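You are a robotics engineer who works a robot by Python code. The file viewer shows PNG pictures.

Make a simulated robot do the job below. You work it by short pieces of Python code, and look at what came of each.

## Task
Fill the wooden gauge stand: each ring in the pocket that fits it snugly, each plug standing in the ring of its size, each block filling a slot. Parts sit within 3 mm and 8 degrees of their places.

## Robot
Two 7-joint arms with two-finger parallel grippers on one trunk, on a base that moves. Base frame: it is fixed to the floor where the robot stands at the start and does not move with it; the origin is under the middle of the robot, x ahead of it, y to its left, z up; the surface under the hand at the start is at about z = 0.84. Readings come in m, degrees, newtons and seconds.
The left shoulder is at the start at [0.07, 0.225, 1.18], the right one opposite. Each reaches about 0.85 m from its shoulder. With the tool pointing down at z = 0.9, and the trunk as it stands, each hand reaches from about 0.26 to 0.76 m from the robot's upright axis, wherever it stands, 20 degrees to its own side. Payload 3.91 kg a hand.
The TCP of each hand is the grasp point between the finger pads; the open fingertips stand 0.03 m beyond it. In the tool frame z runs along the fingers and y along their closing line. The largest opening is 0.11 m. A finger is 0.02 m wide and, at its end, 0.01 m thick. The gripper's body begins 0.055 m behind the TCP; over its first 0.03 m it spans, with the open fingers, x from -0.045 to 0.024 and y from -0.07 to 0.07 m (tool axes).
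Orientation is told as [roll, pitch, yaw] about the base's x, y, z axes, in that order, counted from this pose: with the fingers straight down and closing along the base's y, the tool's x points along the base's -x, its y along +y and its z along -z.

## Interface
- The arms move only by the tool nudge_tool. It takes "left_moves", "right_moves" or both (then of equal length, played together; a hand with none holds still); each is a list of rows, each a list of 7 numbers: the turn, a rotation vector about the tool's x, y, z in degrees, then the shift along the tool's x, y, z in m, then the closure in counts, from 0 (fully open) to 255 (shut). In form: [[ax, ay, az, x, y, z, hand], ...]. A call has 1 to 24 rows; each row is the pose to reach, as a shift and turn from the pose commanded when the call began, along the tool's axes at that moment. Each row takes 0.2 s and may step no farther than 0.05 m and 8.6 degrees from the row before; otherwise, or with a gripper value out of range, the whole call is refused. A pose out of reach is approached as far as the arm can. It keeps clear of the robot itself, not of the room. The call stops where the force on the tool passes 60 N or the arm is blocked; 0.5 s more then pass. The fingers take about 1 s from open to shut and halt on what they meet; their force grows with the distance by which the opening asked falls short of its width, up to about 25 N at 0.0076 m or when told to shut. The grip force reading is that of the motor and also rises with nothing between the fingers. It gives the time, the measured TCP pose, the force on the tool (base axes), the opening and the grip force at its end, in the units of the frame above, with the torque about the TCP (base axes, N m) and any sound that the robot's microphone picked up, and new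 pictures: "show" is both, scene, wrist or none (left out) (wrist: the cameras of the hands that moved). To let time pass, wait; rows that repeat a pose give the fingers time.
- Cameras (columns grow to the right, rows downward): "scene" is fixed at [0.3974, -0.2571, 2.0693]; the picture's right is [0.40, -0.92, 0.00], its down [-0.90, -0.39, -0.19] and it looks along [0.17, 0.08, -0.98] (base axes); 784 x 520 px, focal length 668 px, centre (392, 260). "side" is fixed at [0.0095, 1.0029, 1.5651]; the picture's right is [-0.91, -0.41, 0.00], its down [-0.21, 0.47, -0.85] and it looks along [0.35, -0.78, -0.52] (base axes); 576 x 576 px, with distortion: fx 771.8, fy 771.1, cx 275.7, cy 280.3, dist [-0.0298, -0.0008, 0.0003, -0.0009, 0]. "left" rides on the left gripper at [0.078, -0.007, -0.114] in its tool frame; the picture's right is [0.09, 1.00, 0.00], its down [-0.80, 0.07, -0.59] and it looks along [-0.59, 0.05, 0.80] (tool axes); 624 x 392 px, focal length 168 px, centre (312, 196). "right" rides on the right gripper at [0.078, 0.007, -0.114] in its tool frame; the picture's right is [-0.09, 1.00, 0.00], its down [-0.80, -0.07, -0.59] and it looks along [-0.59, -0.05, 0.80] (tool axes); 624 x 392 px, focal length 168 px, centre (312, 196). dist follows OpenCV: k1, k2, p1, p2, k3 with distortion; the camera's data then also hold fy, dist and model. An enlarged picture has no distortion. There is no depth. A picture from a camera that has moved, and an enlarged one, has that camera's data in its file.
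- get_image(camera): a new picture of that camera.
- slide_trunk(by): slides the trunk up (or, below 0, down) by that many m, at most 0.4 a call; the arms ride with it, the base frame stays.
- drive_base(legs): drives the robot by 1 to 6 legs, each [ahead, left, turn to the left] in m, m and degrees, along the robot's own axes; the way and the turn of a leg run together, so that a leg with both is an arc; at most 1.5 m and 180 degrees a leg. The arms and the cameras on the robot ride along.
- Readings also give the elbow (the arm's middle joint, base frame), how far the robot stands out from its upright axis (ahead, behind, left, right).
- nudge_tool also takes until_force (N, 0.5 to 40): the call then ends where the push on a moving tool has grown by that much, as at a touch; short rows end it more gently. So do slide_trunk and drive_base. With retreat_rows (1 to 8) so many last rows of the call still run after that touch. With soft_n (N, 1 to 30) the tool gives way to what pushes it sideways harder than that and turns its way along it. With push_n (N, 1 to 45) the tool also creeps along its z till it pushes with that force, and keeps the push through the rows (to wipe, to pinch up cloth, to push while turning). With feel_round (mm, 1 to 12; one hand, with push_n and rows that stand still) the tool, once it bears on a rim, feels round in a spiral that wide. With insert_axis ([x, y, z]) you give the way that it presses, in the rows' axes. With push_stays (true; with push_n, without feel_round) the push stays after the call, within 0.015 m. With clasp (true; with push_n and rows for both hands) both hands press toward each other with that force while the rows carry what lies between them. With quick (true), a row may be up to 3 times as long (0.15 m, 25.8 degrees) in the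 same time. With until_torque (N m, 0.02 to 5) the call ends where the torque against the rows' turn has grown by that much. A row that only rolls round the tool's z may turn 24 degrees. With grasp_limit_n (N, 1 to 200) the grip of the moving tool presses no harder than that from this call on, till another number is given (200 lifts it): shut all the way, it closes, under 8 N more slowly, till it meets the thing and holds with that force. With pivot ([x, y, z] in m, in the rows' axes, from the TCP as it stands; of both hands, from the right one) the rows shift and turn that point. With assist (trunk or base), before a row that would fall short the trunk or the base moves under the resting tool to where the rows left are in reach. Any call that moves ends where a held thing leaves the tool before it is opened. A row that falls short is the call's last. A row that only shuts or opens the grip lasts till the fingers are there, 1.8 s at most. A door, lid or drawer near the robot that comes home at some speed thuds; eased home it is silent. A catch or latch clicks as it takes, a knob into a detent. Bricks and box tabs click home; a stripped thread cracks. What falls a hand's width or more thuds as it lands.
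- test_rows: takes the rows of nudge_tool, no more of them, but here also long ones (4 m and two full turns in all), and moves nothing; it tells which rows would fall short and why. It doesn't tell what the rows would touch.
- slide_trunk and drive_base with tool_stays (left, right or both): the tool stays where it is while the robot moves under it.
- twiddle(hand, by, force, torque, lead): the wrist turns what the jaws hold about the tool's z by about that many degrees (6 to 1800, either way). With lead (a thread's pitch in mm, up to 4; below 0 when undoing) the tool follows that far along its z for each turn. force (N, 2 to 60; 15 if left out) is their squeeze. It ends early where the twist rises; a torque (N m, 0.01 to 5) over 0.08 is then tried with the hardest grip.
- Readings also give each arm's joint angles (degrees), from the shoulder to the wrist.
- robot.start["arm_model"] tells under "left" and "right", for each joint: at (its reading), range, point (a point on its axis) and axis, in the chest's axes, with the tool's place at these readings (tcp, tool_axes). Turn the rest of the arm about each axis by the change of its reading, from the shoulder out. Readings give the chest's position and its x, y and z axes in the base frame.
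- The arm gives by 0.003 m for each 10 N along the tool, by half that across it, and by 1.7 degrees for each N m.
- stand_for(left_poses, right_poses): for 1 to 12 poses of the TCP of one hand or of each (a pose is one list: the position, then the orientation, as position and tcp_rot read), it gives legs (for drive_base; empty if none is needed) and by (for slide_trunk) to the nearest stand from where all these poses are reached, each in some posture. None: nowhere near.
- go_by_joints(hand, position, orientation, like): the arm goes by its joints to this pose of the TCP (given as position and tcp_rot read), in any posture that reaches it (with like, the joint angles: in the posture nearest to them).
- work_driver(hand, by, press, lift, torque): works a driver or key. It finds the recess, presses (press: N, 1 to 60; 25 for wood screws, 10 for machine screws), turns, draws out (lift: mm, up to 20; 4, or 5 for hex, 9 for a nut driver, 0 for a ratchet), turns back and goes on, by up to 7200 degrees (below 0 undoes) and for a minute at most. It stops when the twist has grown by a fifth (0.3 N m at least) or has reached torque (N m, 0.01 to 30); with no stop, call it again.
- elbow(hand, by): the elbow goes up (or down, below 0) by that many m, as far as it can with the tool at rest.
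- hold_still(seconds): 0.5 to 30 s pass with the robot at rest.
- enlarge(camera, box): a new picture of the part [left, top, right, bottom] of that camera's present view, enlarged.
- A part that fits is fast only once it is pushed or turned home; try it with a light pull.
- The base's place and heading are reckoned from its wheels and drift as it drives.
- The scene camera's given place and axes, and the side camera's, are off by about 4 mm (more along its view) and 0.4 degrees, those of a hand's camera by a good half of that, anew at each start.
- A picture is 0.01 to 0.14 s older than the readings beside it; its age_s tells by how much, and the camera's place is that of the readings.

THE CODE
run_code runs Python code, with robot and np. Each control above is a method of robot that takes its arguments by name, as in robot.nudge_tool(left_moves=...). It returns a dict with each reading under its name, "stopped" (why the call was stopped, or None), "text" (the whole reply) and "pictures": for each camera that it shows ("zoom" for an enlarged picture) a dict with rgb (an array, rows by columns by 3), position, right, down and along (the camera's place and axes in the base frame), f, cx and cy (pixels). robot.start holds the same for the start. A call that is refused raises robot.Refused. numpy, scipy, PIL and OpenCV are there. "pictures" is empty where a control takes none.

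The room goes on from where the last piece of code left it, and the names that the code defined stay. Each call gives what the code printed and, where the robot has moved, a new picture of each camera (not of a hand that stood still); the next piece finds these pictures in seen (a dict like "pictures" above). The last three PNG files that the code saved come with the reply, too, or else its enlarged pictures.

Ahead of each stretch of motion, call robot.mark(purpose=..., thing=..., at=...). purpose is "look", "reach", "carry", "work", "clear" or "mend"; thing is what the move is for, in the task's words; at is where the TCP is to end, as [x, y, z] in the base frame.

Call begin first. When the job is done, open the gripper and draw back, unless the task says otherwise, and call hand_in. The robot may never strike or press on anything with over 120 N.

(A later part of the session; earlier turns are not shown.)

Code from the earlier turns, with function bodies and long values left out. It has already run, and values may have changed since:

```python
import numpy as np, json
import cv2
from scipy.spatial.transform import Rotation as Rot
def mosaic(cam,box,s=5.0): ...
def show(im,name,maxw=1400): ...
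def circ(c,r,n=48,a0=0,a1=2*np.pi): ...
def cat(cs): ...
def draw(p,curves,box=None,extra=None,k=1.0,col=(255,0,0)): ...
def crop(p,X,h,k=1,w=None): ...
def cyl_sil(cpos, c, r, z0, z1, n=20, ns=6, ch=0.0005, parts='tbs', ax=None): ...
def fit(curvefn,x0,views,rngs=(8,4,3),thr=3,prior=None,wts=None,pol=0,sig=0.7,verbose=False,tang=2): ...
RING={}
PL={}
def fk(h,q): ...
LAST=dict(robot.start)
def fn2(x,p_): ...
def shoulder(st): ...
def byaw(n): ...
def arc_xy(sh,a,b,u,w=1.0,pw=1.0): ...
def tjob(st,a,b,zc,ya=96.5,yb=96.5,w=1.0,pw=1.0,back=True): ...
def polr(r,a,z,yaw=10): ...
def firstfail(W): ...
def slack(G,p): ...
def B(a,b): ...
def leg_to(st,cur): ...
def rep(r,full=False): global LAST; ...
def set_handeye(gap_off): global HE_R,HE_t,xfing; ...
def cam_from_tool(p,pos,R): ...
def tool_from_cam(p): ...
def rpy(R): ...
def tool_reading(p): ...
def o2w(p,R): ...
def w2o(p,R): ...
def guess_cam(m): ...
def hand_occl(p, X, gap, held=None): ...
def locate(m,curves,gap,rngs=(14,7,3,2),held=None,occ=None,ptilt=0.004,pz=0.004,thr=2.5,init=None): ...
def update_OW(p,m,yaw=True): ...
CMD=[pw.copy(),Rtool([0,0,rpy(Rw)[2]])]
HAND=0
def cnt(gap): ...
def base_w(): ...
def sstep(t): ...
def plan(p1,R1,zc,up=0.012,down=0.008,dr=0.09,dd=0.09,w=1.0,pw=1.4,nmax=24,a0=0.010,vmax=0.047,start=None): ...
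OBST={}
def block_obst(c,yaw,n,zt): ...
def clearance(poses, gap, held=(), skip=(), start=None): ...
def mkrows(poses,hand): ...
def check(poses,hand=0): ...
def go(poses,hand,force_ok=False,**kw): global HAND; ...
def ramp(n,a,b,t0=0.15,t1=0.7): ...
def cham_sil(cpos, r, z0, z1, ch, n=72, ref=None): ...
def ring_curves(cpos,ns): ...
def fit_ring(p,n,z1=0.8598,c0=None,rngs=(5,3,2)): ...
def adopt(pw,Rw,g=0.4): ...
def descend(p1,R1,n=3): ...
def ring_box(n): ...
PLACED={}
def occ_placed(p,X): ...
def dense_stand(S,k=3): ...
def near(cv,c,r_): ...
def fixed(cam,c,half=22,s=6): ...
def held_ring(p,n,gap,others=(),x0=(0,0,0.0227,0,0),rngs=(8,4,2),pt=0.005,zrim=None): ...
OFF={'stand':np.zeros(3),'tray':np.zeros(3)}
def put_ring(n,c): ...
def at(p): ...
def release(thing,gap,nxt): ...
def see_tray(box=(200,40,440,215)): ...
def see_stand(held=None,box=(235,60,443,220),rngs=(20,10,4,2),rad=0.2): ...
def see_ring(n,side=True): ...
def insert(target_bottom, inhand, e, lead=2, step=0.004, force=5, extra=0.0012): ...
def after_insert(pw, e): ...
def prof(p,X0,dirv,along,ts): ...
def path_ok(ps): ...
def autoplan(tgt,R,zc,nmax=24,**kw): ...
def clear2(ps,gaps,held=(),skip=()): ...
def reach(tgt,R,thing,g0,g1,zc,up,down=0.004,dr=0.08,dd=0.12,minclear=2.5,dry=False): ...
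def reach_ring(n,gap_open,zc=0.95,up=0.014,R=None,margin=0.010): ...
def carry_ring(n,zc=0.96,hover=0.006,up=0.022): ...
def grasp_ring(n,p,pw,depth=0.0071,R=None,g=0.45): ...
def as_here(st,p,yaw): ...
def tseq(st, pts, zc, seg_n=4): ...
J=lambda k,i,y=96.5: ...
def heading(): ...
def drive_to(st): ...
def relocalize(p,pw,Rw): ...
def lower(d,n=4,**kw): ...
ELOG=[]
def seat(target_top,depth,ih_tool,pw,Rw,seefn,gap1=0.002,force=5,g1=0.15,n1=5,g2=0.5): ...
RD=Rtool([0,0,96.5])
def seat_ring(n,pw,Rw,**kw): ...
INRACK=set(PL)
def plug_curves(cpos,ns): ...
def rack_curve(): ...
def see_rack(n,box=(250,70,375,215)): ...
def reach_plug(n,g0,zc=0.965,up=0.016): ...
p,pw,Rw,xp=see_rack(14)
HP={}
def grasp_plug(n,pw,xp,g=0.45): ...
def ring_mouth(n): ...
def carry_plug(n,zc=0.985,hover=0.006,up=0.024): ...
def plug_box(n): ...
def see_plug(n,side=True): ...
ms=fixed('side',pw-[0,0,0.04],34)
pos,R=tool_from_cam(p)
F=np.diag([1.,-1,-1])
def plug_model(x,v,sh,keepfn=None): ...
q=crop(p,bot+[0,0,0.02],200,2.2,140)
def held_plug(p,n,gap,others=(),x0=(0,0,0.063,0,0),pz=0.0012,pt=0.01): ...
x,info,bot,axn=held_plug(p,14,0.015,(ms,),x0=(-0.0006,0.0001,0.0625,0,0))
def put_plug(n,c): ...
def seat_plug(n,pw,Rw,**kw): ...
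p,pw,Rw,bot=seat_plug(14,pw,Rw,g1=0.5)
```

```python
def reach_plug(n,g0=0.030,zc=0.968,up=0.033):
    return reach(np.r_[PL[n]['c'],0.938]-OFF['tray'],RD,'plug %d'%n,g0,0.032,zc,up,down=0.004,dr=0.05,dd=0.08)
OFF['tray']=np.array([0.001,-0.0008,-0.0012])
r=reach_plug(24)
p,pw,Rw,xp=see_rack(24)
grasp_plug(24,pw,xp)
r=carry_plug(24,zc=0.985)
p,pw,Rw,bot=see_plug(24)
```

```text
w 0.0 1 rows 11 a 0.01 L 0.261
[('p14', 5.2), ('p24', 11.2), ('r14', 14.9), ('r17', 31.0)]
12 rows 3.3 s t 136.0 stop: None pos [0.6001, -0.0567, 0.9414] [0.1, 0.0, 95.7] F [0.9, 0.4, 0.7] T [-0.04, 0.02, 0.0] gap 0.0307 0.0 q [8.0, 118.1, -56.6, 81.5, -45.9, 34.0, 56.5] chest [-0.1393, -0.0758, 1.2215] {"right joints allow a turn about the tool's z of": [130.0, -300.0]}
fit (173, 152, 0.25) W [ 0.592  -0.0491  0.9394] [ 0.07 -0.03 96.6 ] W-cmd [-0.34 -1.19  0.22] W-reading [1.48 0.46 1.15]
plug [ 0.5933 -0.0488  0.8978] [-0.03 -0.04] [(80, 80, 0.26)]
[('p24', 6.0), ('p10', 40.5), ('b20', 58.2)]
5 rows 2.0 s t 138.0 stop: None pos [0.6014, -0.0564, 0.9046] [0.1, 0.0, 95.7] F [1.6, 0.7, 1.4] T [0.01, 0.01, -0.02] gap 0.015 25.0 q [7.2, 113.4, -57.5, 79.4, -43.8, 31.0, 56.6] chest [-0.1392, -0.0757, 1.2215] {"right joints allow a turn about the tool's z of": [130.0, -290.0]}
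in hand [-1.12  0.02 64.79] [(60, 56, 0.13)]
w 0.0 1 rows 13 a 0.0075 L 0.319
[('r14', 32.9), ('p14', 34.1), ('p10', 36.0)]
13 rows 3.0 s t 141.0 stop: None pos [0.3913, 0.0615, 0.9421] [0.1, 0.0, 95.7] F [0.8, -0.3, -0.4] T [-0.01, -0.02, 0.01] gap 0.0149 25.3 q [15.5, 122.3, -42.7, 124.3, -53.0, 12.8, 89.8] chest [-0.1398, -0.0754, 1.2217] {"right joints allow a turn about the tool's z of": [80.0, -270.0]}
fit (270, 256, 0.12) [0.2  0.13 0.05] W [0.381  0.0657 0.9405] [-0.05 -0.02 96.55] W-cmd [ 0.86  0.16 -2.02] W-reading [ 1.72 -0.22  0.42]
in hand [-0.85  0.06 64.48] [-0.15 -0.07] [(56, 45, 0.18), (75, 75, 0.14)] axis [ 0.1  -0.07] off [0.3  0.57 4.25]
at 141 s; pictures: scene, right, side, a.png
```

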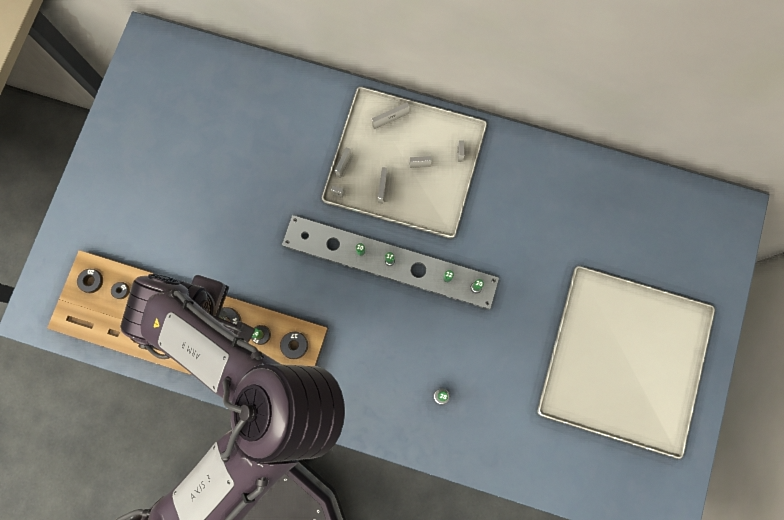

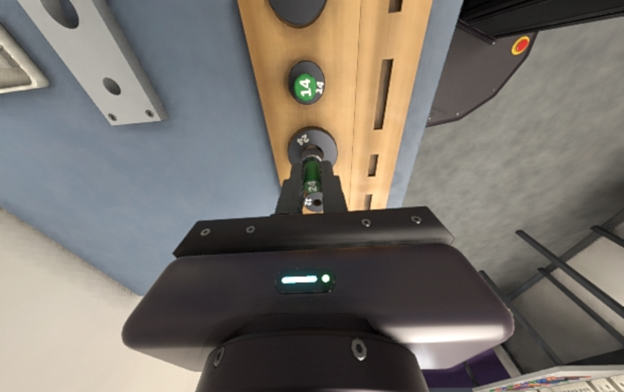

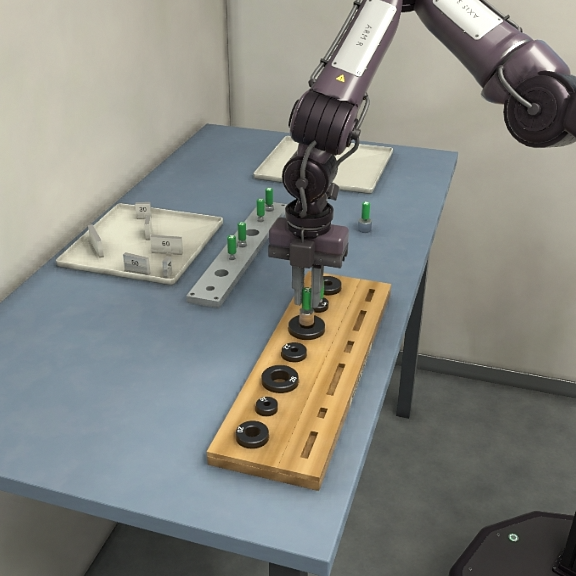

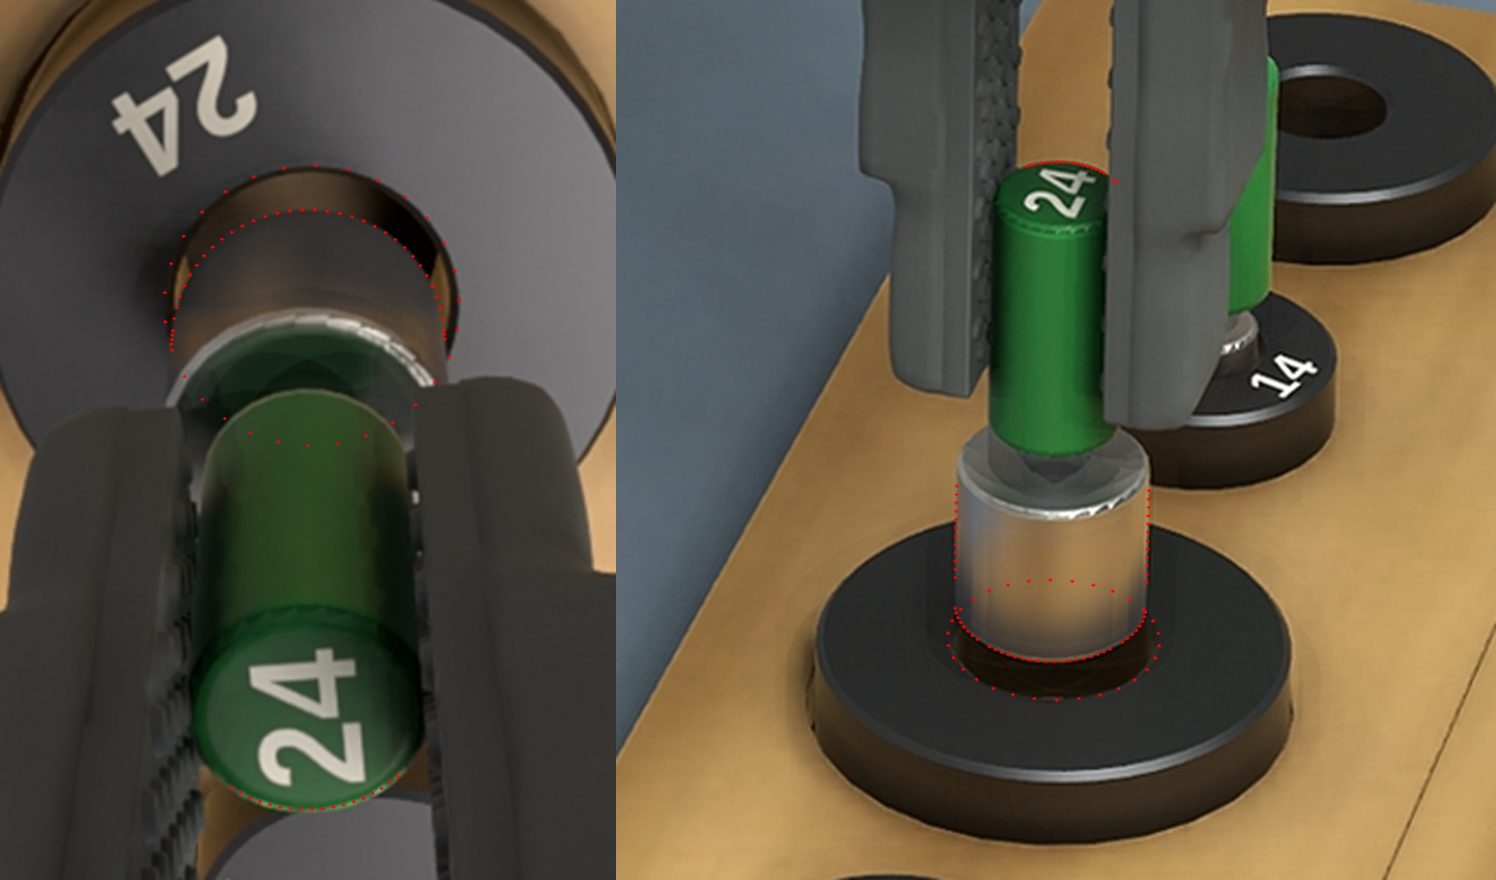

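```python
def seat(target_top,depth,ih_tool,pw,Rw,seefn,gap1=0.002,force=5,g1=0.3,n1=5,g2=0.5,direct=0.0):
    e0=pw-CMD[0]; ep=g1*e0+(1-g1)*OFF['stand']; ep[2]=min(e0[2],ep[2])
    if np.linalg.norm((e0-OFF['stand'])[:2])<direct:
        e=0.5*(e0+OFF['stand']); e[2]=max(e0[2],OFF['stand'][2]); e1=None
    else:
        end=np.array(target_top)+[0,0,gap1]-Rw@ih_tool-ep
        lower(end-CMD[0],n1)
        p,pw,Rw=seefn(); e1=pw-CMD[0]; bot=pw+Rw@ih_tool; print('at rim off',((bot-target_top)*1000).round(2))
        e=e1.copy(); e[:2]=g2*e1[:2]+(1-g2)*ep[:2]
        assert np.linalg.norm((bot-target_top)[:2])<0.002 and bot[2]-target_top[2]>0
    r=insert(np.array(target_top)-[0,0,depth],Rw@ih_tool,e,force=force)
    p,pw,Rw=seefn(); bot=pw+Rw@ih_tool; print('seated off',((bot-target_top)*1000).round(2))
    ELOG.append((OFF['stand'].copy(),e0,e1,pw-CMD[0]))
    if r['stopped']: CMD[0][2]=pw[2]-e[2]
    e[:2]=0.4*e[:2]+0.6*(pw-CMD[0])[:2]; OFF['stand']=e.copy()
    return p,pw,Rw,bot
p,pw,Rw,bot=seat_plug(24,pw,Rw,direct=0.0012)
```

```text
9 rows 2.0 s t 143.0 stop: None pos [0.3893, 0.0597, 0.9215] [0.1, 0.0, 95.7] F [-0.2, -1.1, 1.5] T [-0.04, -0.01, 0.03] gap 0.0149 25.1 q [13.6, 119.3, -43.8, 123.2, -51.7, 9.7, 89.3] chest [-0.1401, -0.0764, 1.2216] {"right joints allow a turn about the tool's z of": [80.0, -270.0]}
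fit (251, 224, 0.1) [0.16 0.11 0.04] W [0.3803 0.0652 0.9186] [-0.06  0.04 96.56] W-cmd [ 0.31 -0.22  1.55] W-reading [ 1.04 -0.96 -1.05]
seated off [ -0.4   -0.03 -17.7 ]
at 143 s; pictures: scene, right, side, a.png
```

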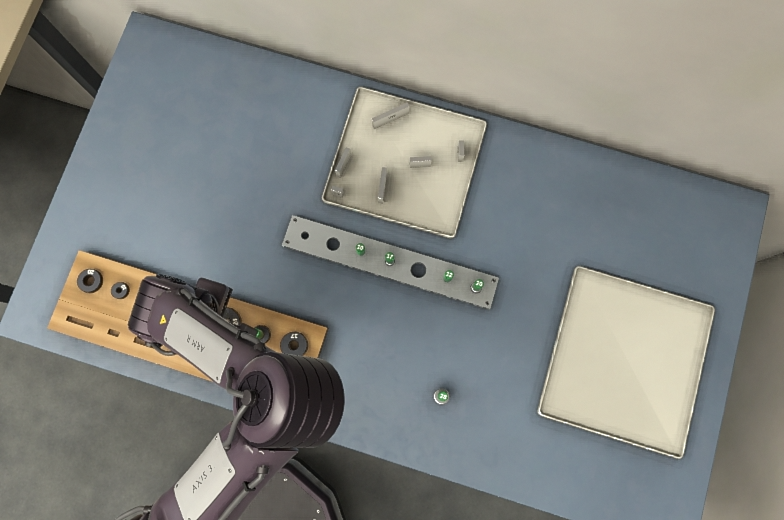

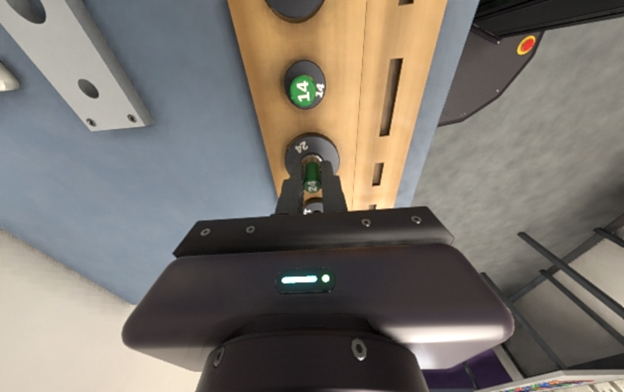

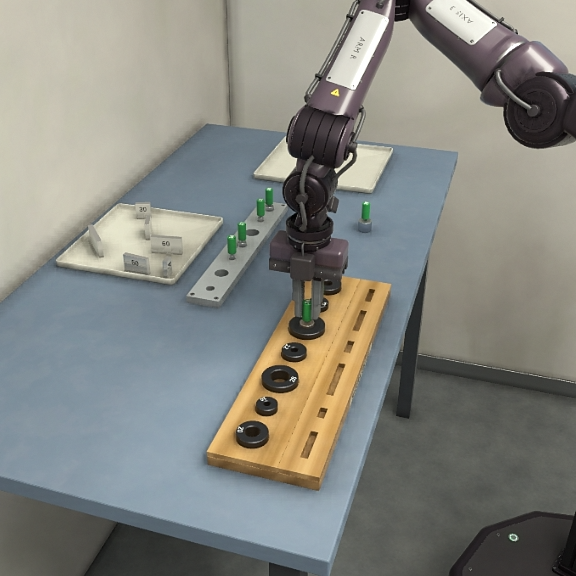

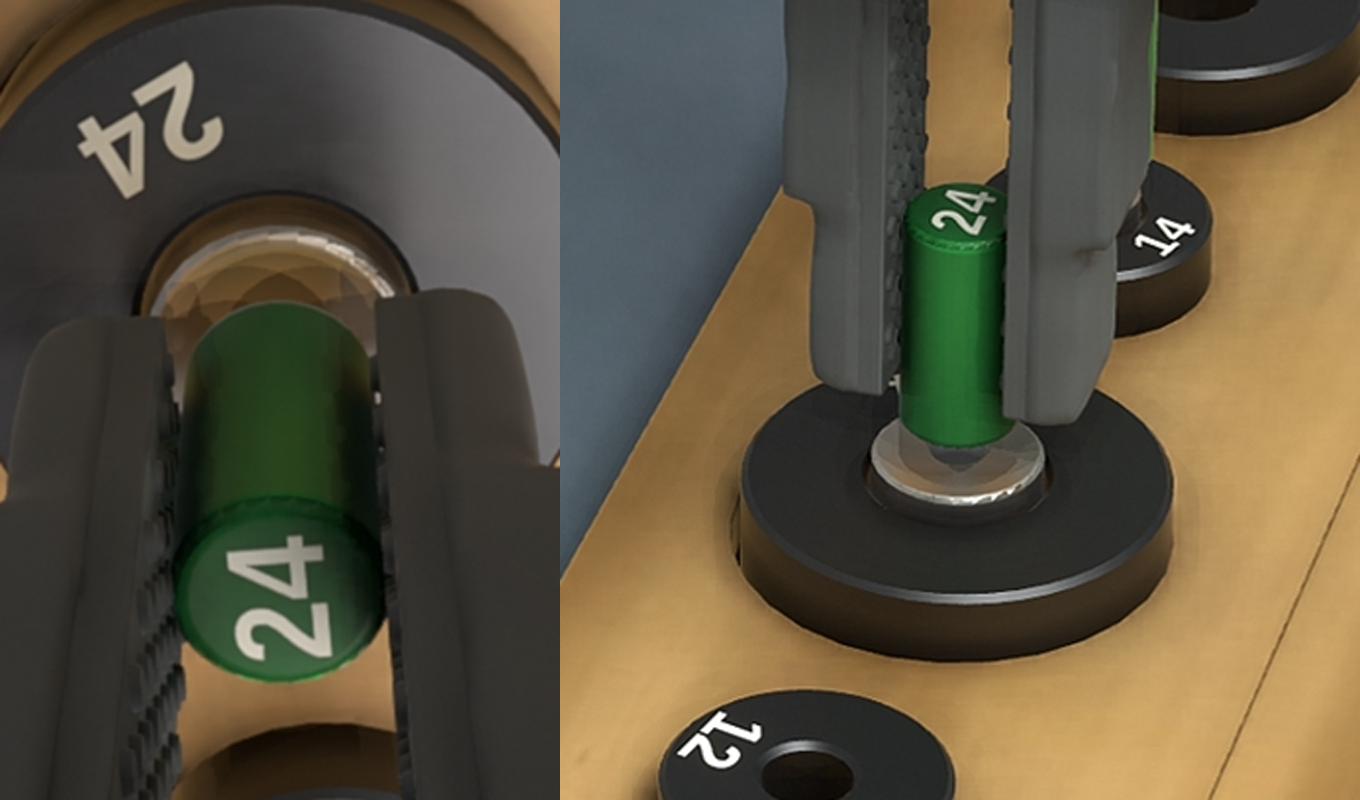

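```python
OFF['tray']=np.array([0.0002,-0.0012,-0.0005])
r=reach_plug(17)
p,pw,Rw,xp=see_rack(17)
grasp_plug(17,pw,xp)
r=carry_plug(17,zc=0.98)
p,pw,Rw,bot=see_plug(17)
```

```text
w 0.0 1 rows 13 a 0.01 L 0.369
[('p24', 5.2), ('p17', 10.5), ('r24', 15.0), ('p14', 22.4)]
14 rows 3.7 s t 146.7 stop: None pos [0.6126, -0.166, 0.9389] [0.0, -0.3, 95.8] F [0.2, 0.4, 0.0] T [-0.01, 0.01, 0.03] gap 0.0311 0.1 q [16.8, 120.6, -77.8, 77.1, -36.0, 40.0, 49.4] chest [-0.1402, -0.0768, 1.2213] {"right joints allow a turn about the tool's z of": [150.0, -290.0]}
fit (140, 136, 0.13) W [ 0.6065 -0.1584  0.9378] [ 0.05 -0.34 96.65] W-cmd [ 0.92 -1.54 -0.74] W-reading [ 2.64 -0.34  0.5 ]
plug [ 0.6058 -0.1579  0.8978] [-0.04  0.15] [(80, 76, 0.17)]
[('p17', 6.4), ('p10', 38.5), ('b60', 79.3)]
5 rows 2.0 s t 148.7 stop: None pos [0.6133, -0.1653, 0.9041] [0.1, -0.3, 95.8] F [-0.1, 0.5, 0.1] T [-0.02, 0.02, 0.02] gap 0.0147 25.1 q [17.5, 115.9, -79.7, 74.9, -34.1, 37.6, 50.1] chest [-0.1402, -0.0769, 1.2213] {"right joints allow a turn about the tool's z of": [150.0, -290.0]}
in hand [ 0.48 -0.01 64.77] [(60, 54, 0.23)]
w 0.6 1 rows 13 a 0.0075 L 0.301
[('p10', 27.2), ('r14', 36.6), ('p14', 43.8)]
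13 rows 3.1 s t 151.8 stop: None pos [0.4036, -0.0697, 0.9417] [0.1, -0.3, 95.8] F [-0.2, 0.7, -0.6] T [0.04, -0.04, 0.01] gap 0.0147 24.6 q [30.8, 138.4, -73.9, 128.3, -41.8, 14.7, 70.6] chest [-0.1399, -0.0764, 1.2215] {"right joints allow a turn about the tool's z of": [110.0, -250.0]}
fit (266, 244, 0.15) [0.26 0.16 0.08] W [ 0.3971 -0.065   0.941 ] [ 0.   -0.28 96.58] W-cmd [ 1.98 -1.   -1.52] W-reading [ 1.5  -0.82  0.17]
in hand [ 1.04  0.11 64.56] [-0.45  0.54] [(71, 64, 0.36), (69, 53, 0.51)] axis [0.42 0.32] off [ 1.41 -1.02  4.64]
at 152 s; pictures: scene, right, side, a.png
```

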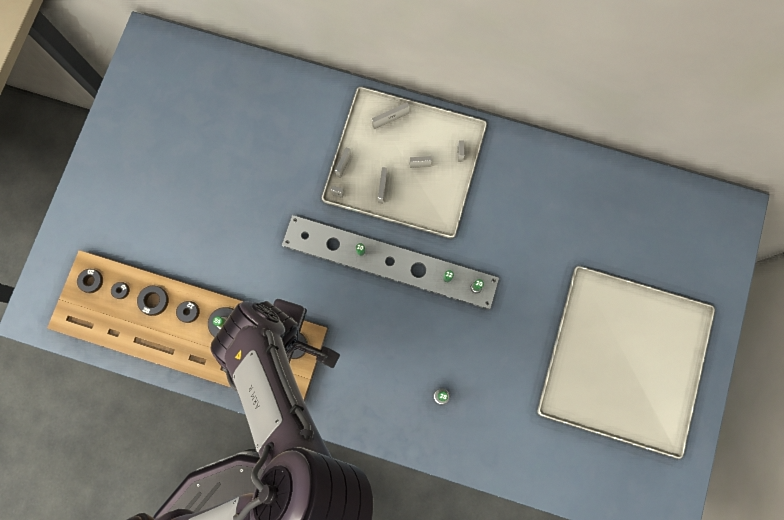

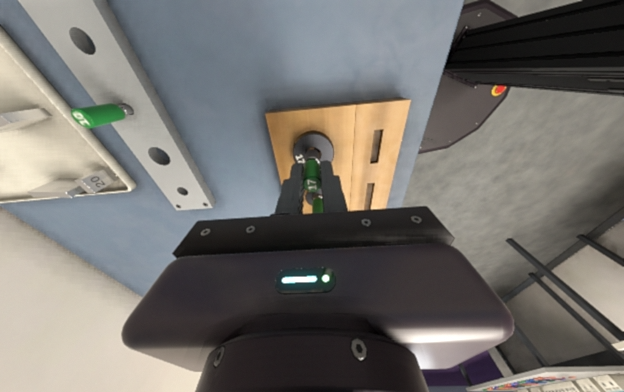

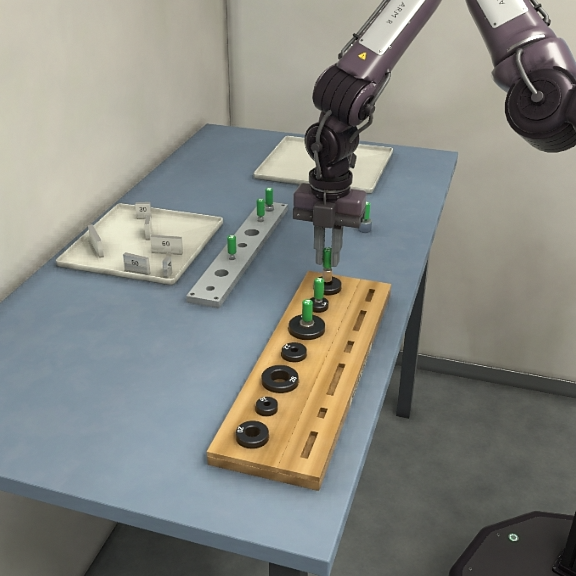

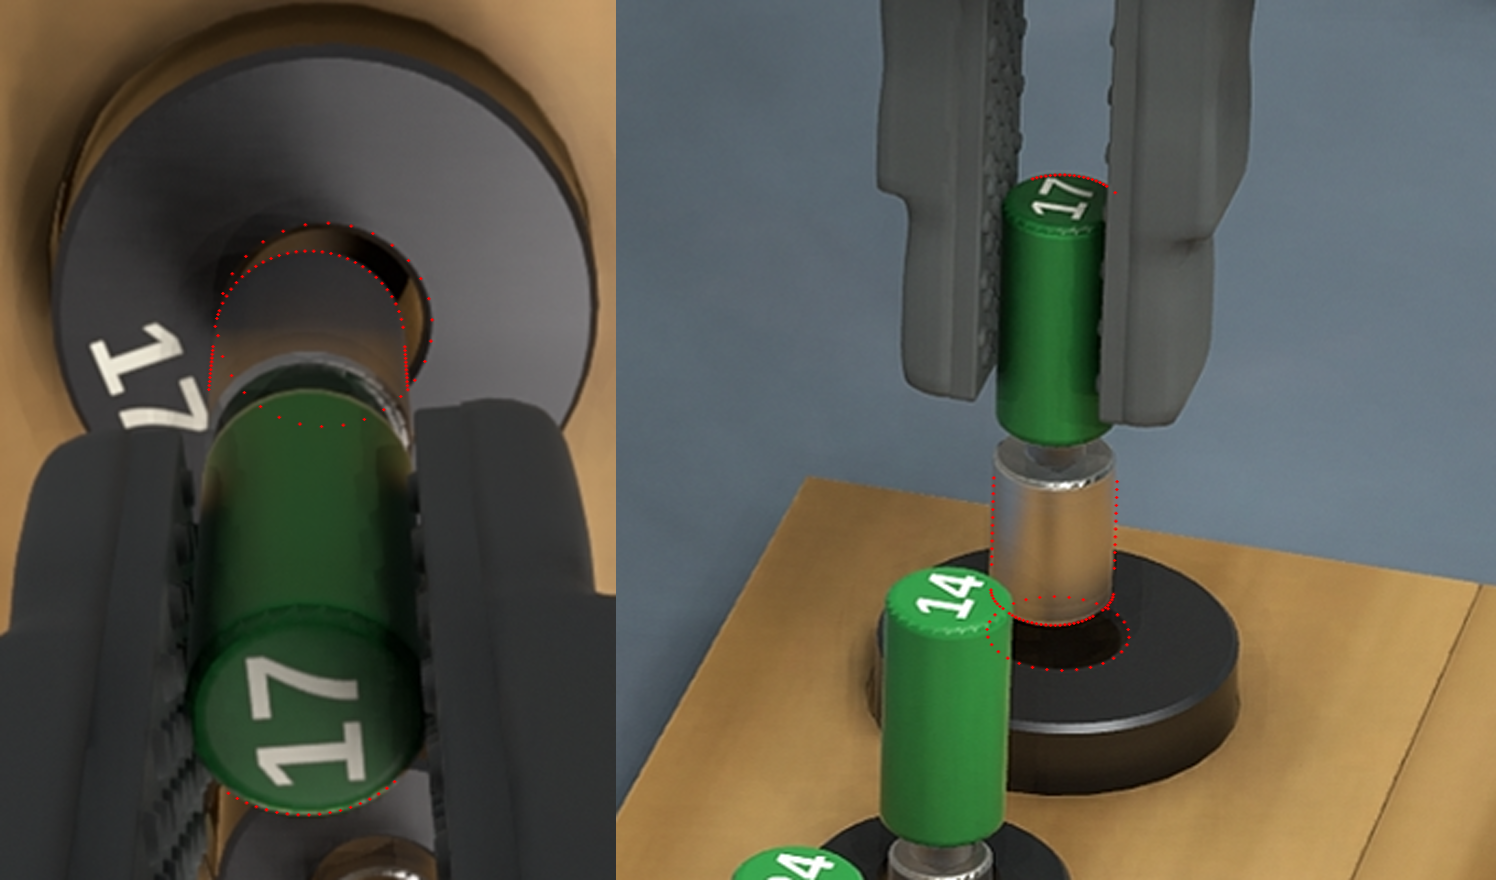

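```python
OFF['stand']=np.array([0.0007,-0.0007,-0.0003])
p,pw,Rw,bot=seat_plug(17,pw,Rw,n1=4,g1=0.35)
```

```text
4 rows 0.9 s t 152.7 stop: None pos [0.4047, -0.0701, 0.9406] [0.1, -0.3, 95.8] F [1.0, 0.2, -0.2] T [0.02, 0.01, -0.01] gap 0.0147 24.8 q [30.8, 138.0, -74.1, 128.2, -41.7, 14.4, 70.6] chest [-0.1401, -0.0763, 1.2215] {"right joints allow a turn about the tool's z of": [100.0, -250.0]}
fit (265, 242, 0.18) [0.25 0.16 0.07] W [ 0.3963 -0.0646  0.9391] [-0.   -0.31 96.59] W-cmd [ 1.84 -1.49 -0.76] W-reading [ 1.46  0.38 -0.87]
at rim off [ 0.7  -0.64  2.76]
8 rows 2.1 s t 154.8 stop: None pos [0.4016, -0.0702, 0.9196] [-0.1, -0.3, 95.8] F [2.3, 0.2, -0.6] T [0.0, -0.1, 0.0] gap 0.0147 25.2 q [30.4, 134.9, -76.6, 127.6, -39.8, 10.9, 70.6] chest [-0.1398, -0.0762, 1.2215] {"right joints allow a turn about the tool's z of": [110.0, -250.0]}
fit (240, 210, 0.15) [0.22 0.13 0.06] W [ 0.3941 -0.0645  0.9182] [-0.14 -0.28 96.58] W-cmd [-0.03 -1.69  0.33] W-reading [ 1.19  0.06 -0.04]
seated off [ -1.38  -0.56 -18.11]
at 155 s; pictures: scene, right, side, a.png
```

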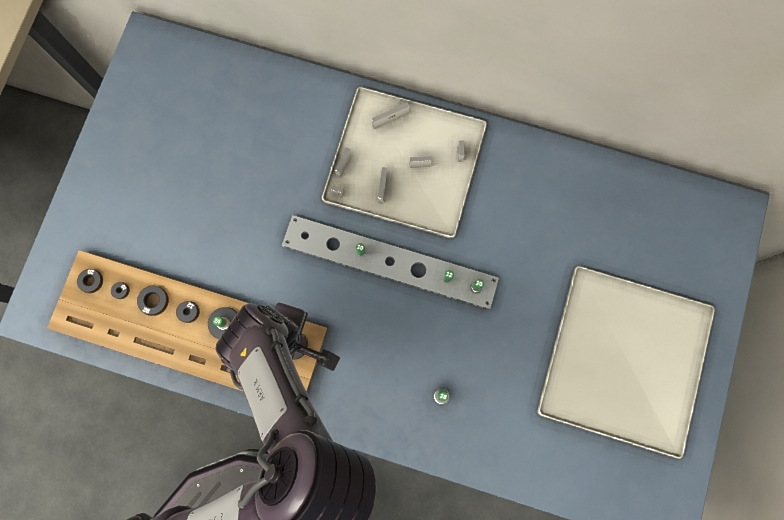

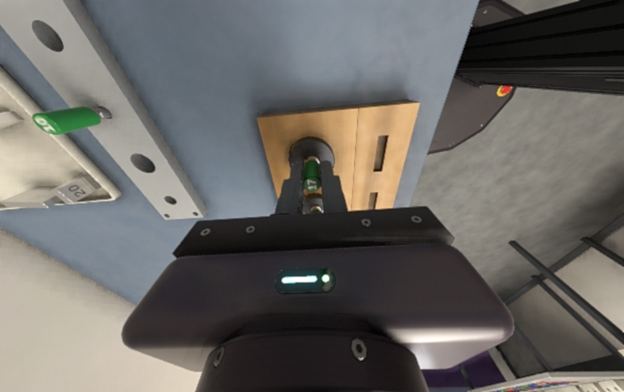

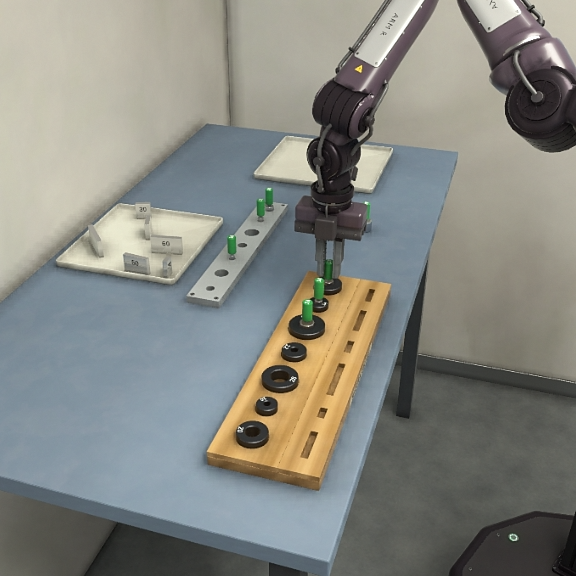

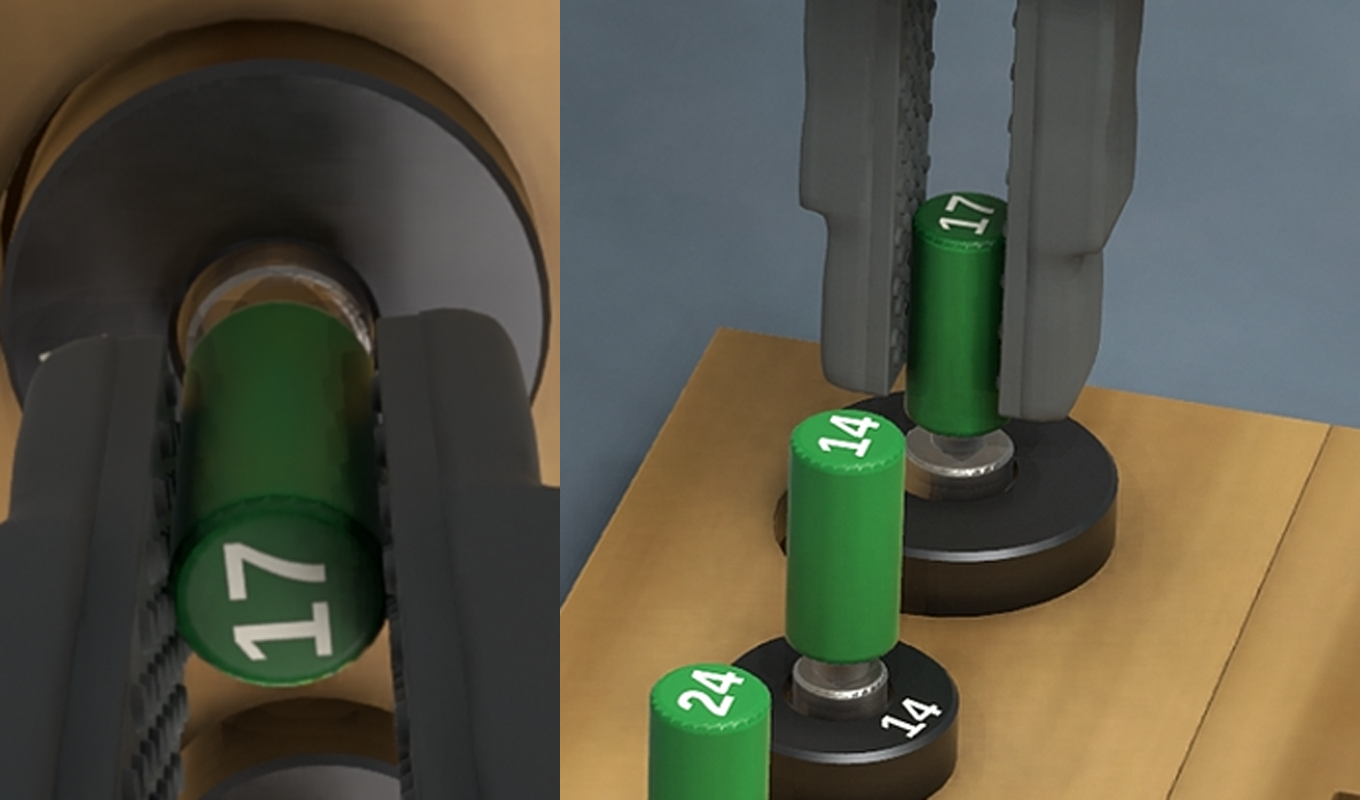

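```python
def autoplan(tgt,R,zc,nmax=24,accept=None,**kw):
    last=None
    for w,pw_ in[(0.0,1),(0.3,1),(0.45,1),(0.6,1),(0.75,1),(0.9,1),(1,1),(1,1.4),(1,2),(1.15,1.4),(1.3,1.4),(1.5,1.4),(1.8,1.4),(2.2,1.4)]:
        ps=plan(tgt,R,zc,w=w,pw=pw_,nmax=nmax,vmax=0.0485,**kw)
        if len(ps)>nmax or not path_ok(ps): continue
        if accept is not None and not accept(ps): last='clearance'; continue
        last=check(ps)
        if 'every row' in last: print('w',w,pw_,'rows',len(ps),'a',round(plan.a,4),'L',round(plan.L,3)); return ps
    raise RuntimeError('no path: %s'%last)
def carry_plug(n,zc=0.985,hover=0.006,up=0.024,need=18):
    x=HP[n]; tgt=ring_mouth(n)+[0,0,hover]-RD@x[:3]-OFF['stand']
    cf=lambda ps:clearance(ps,0.016,[(0,0,n/2000,x[2]),(0,0,0.008,x[2]-0.028)],skip=['r%d'%n])
    ps=autoplan(tgt,RD,zc,accept=lambda ps:cf(ps)[0][1]>need,up=up,down=0.008,dr=0.07,dd=0.07,a0=0.0075); print(cf(ps))
    robot.mark(purpose='carry',thing='plug %d'%n,at=at(tgt-[0,0,hover+0.018]))
    return go(ps,255)
OFF['tray']=np.array([0.0005,-0.002,-0.0008])
r=reach_plug(28,g0=0.031,zc=0.962)
p,pw,Rw,xp=see_rack(28)
```

```text
Traceback (most recent call last):
  File "code75", line 18, in <module>
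    r=reach_plug(28,g0=0.031,zc=0.962)
  File "code71", line 3, in reach_plug
    return reach(np.r_[PL[n]['c'],0.938]-OFF['tray'],RD,'plug %d'%n,g0,0.032,zc,up,down=0.004,dr=0.05,dd=0.08)
  File "code46", line 23, in reach
    ps=autoplan(tgt,R,zc,23 if g0 else 24,up=up,down=down,dr=dr,dd=dd)
  File "code75", line 10, in autoplan
    raise RuntimeError('no path: %s'%last)
RuntimeError: no path: None
at 155 s; pictures: none, as the robot has not moved
```

```python
tgt=np.r_[PL[28]['c'],0.938]-OFF['tray']; b=base_w(); sh=shoulder(b)
for w,pw_ in[(0,1),(1,1),(1,2),(1,3.5),(1.5,2),(2,2)]:
    ps=plan(tgt,RD,0.958,w=w,pw=pw_,up=0.033,down=0.004,dr=0.05,dd=0.08)
    P_=np.array([q_ for q_,_ in ps]); d=P_[:,:2]-sh; rr=np.linalg.norm(d,axis=1); az=b[2]-np.degrees(np.arctan2(d[:,1],d[:,0]))
    ex=ps+[(ps[-1][0]-[0,0,0.036],RD)]
    print(w,pw_,len(ps),'r at 90:',np.interp(90,az,rr).round(3),rr[-1].round(3),az[-1].round(),check(ex)[:150])
```

```text
0 1 13 r at 90: 0.336 0.427 112.0 right hand would fall short: row 7, 8, 9, 10, 11, 12, 13, 14 (row 7: joint 2, 5 at its end (1 is at the shoulder); short by 0.026 m and 0.0 degrees; a
1 1 13 r at 90: 0.365 0.427 112.0 every row is in reach
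1 2 13 r at 90: 0.393 0.427 112.0 every row is in reach
1 3.5 14 r at 90: 0.413 0.427 112.0 every row is in reach
1.5 2 14 r at 90: 0.423 0.427 112.0 every row is in reach
2 2 15 r at 90: 0.451 0.427 112.0 every row is in reach
at 155 s; pictures: scene, side
```

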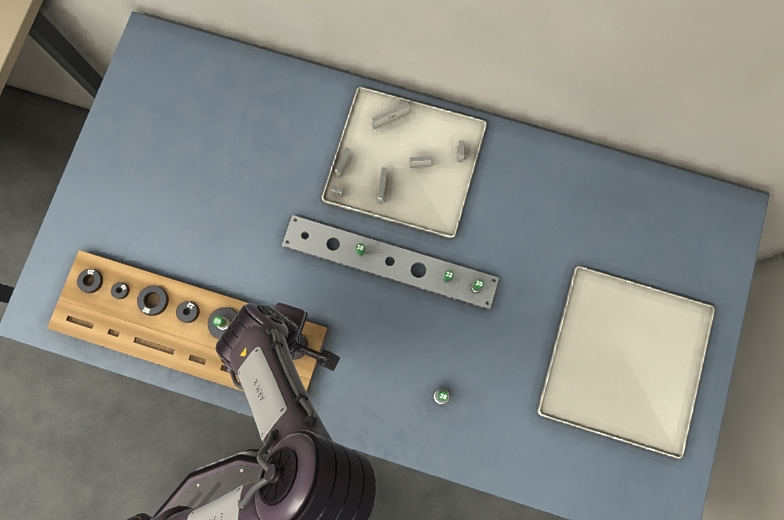

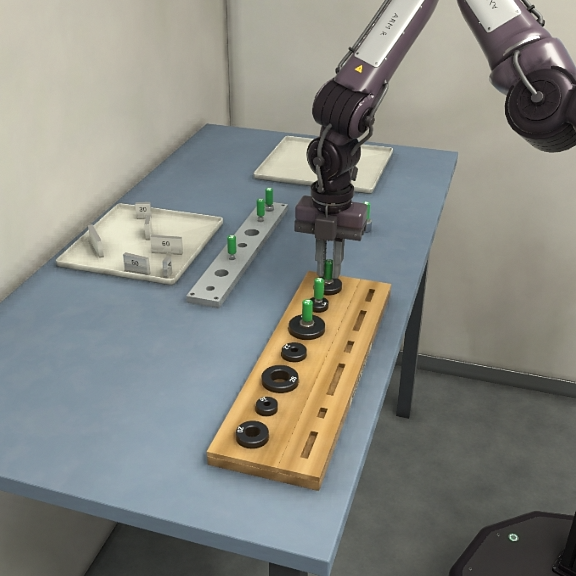

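```python
ps=plan(tgt,RD,0.96,w=1,pw=2.6,up=0.033,down=0.004,dr=0.05,dd=0.08)
ps=[(CMD[0].copy(),CMD[1])]+ps; hs=[cnt(0.032)]*len(ps); cl=clear2(ps,[0.032]*len(ps)); print(cl); assert cl[0][1]>2.5
robot.mark(purpose='reach',thing='plug 28',at=at(tgt))
r=go(ps,hs)
p,pw,Rw,xp=see_rack(28)
```

```text
[('p17', 5.6), ('p28', 10.8), ('r17', 15.9), ('r14', 36.2)]
14 rows 3.7 s t 158.5 stop: None pos [0.424, -0.3449, 0.9406] [0.0, -0.3, 95.8] F [-0.3, -0.6, 0.0] T [0.03, 0.02, 0.0] gap 0.032 0.1 q [25.8, 143.7, -118.7, 105.1, -8.1, 31.7, 40.4] chest [-0.1396, -0.077, 1.2211] {"right joints allow a turn about the tool's z of": [130.0, -250.0]}
fit (58, 52, 0.19) W [ 0.4208 -0.3408  0.9393] [-0.05 -0.29 97.36] W-cmd [ 1.43 -2.47  0.51] W-reading [ 3.17 -1.12  0.12]
plug [ 0.4198 -0.3402  0.898 ] [-0.03  0.09] [(80, 80, 0.13)]
at 158 s; pictures: scene, right, side, a.png
```

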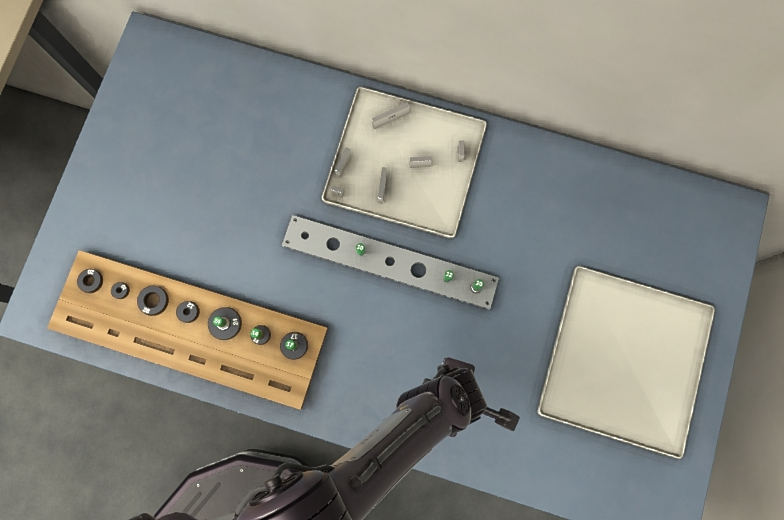

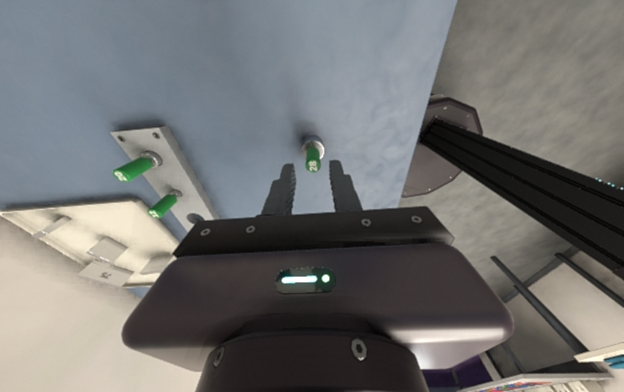

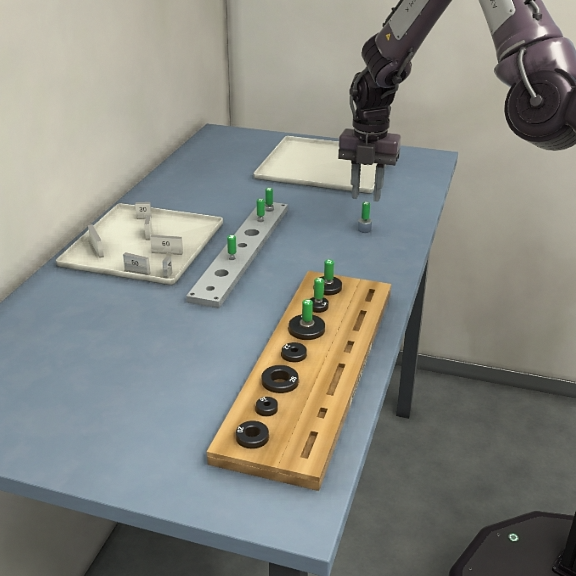

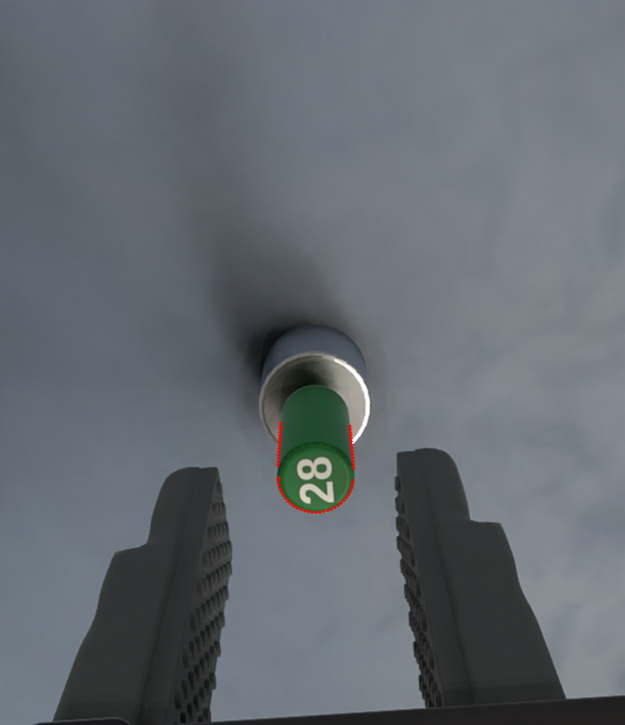

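```python
def path_ok(ps):
    b=base_w(); sh=shoulder(b)
    P_=np.array([p for p,_ in ps]); d=P_[:,:2]-sh; r=np.linalg.norm(d,axis=1); az=b[2]-np.degrees(np.arctan2(d[:,1],d[:,0]))
    need=np.where((az>82)&(az<100),np.interp(P_[:,2],[0.92,0.96,1.0],[0.37,0.395,0.45]),0.32)
    need=np.minimum(need,max(r[0],r[-1])); need=np.where(az<=82,np.minimum(need,min(r[0],r[-1])-0.005),need)
    return (r>=need).all()
OFF['tray']=np.array([0.0008,-0.0022,0.0])
grasp_plug(28,pw,xp)
OFF['stand']=np.array([0.0003,0.0001,0.0])
r=carry_plug(28,zc=0.965,up=0.01,need=22)
p,pw,Rw,bot=see_plug(28)
```

```text
[('p28', 6.3), ('p20', 161.7), ('p12', 168.7)]
5 rows 2.1 s t 160.6 stop: None pos [0.4227, -0.3449, 0.903] [0.1, -0.2, 95.7] F [0.1, 0.7, 0.8] T [0.03, 0.0, 0.03] gap 0.0153 24.7 q [26.8, 137.1, -122.3, 103.1, -3.4, 27.9, 42.9] chest [-0.1399, -0.0773, 1.221] {"right joints allow a turn about the tool's z of": [140.0, -250.0]}
in hand [-0.7  -0.2  63.99] [(60, 56, 0.26)]
w 0.9 1 rows 20 a 0.0075 L 0.633
[('r12', 22.8), ('r24', 29.0), ('r10', 34.3)]
20 rows 4.4 s t 165.0 stop: None pos [0.3761, 0.1982, 0.9429] [0.1, -0.3, 95.7] F [0.5, 0.7, -0.6] T [0.0, -0.02, -0.02] gap 0.0153 25.2 q [-27.3, 132.6, -3.7, 111.2, -41.9, 22.2, 108.4] chest [-0.1395, -0.0749, 1.2207] {"right joints allow a turn about the tool's z of": [70.0, -290.0]}
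fit (270, 214, 0.24) [0.23 0.14 0.06] W [0.3654 0.2019 0.9412] [ 0.06 -0.19 96.55] W-cmd [-0.15 -0.25 -0.59] W-reading [ 1.3  -0.51 -1.11]
in hand [ 0.62  0.27 62.63] [-0.25  0.11] [(51, 35, 0.69), (74, 72, 0.2)] axis [ 0.32 -0.04] off [-0.86 -1.51  6.76]
at 165 s; pictures: scene, right, side, a.png
```

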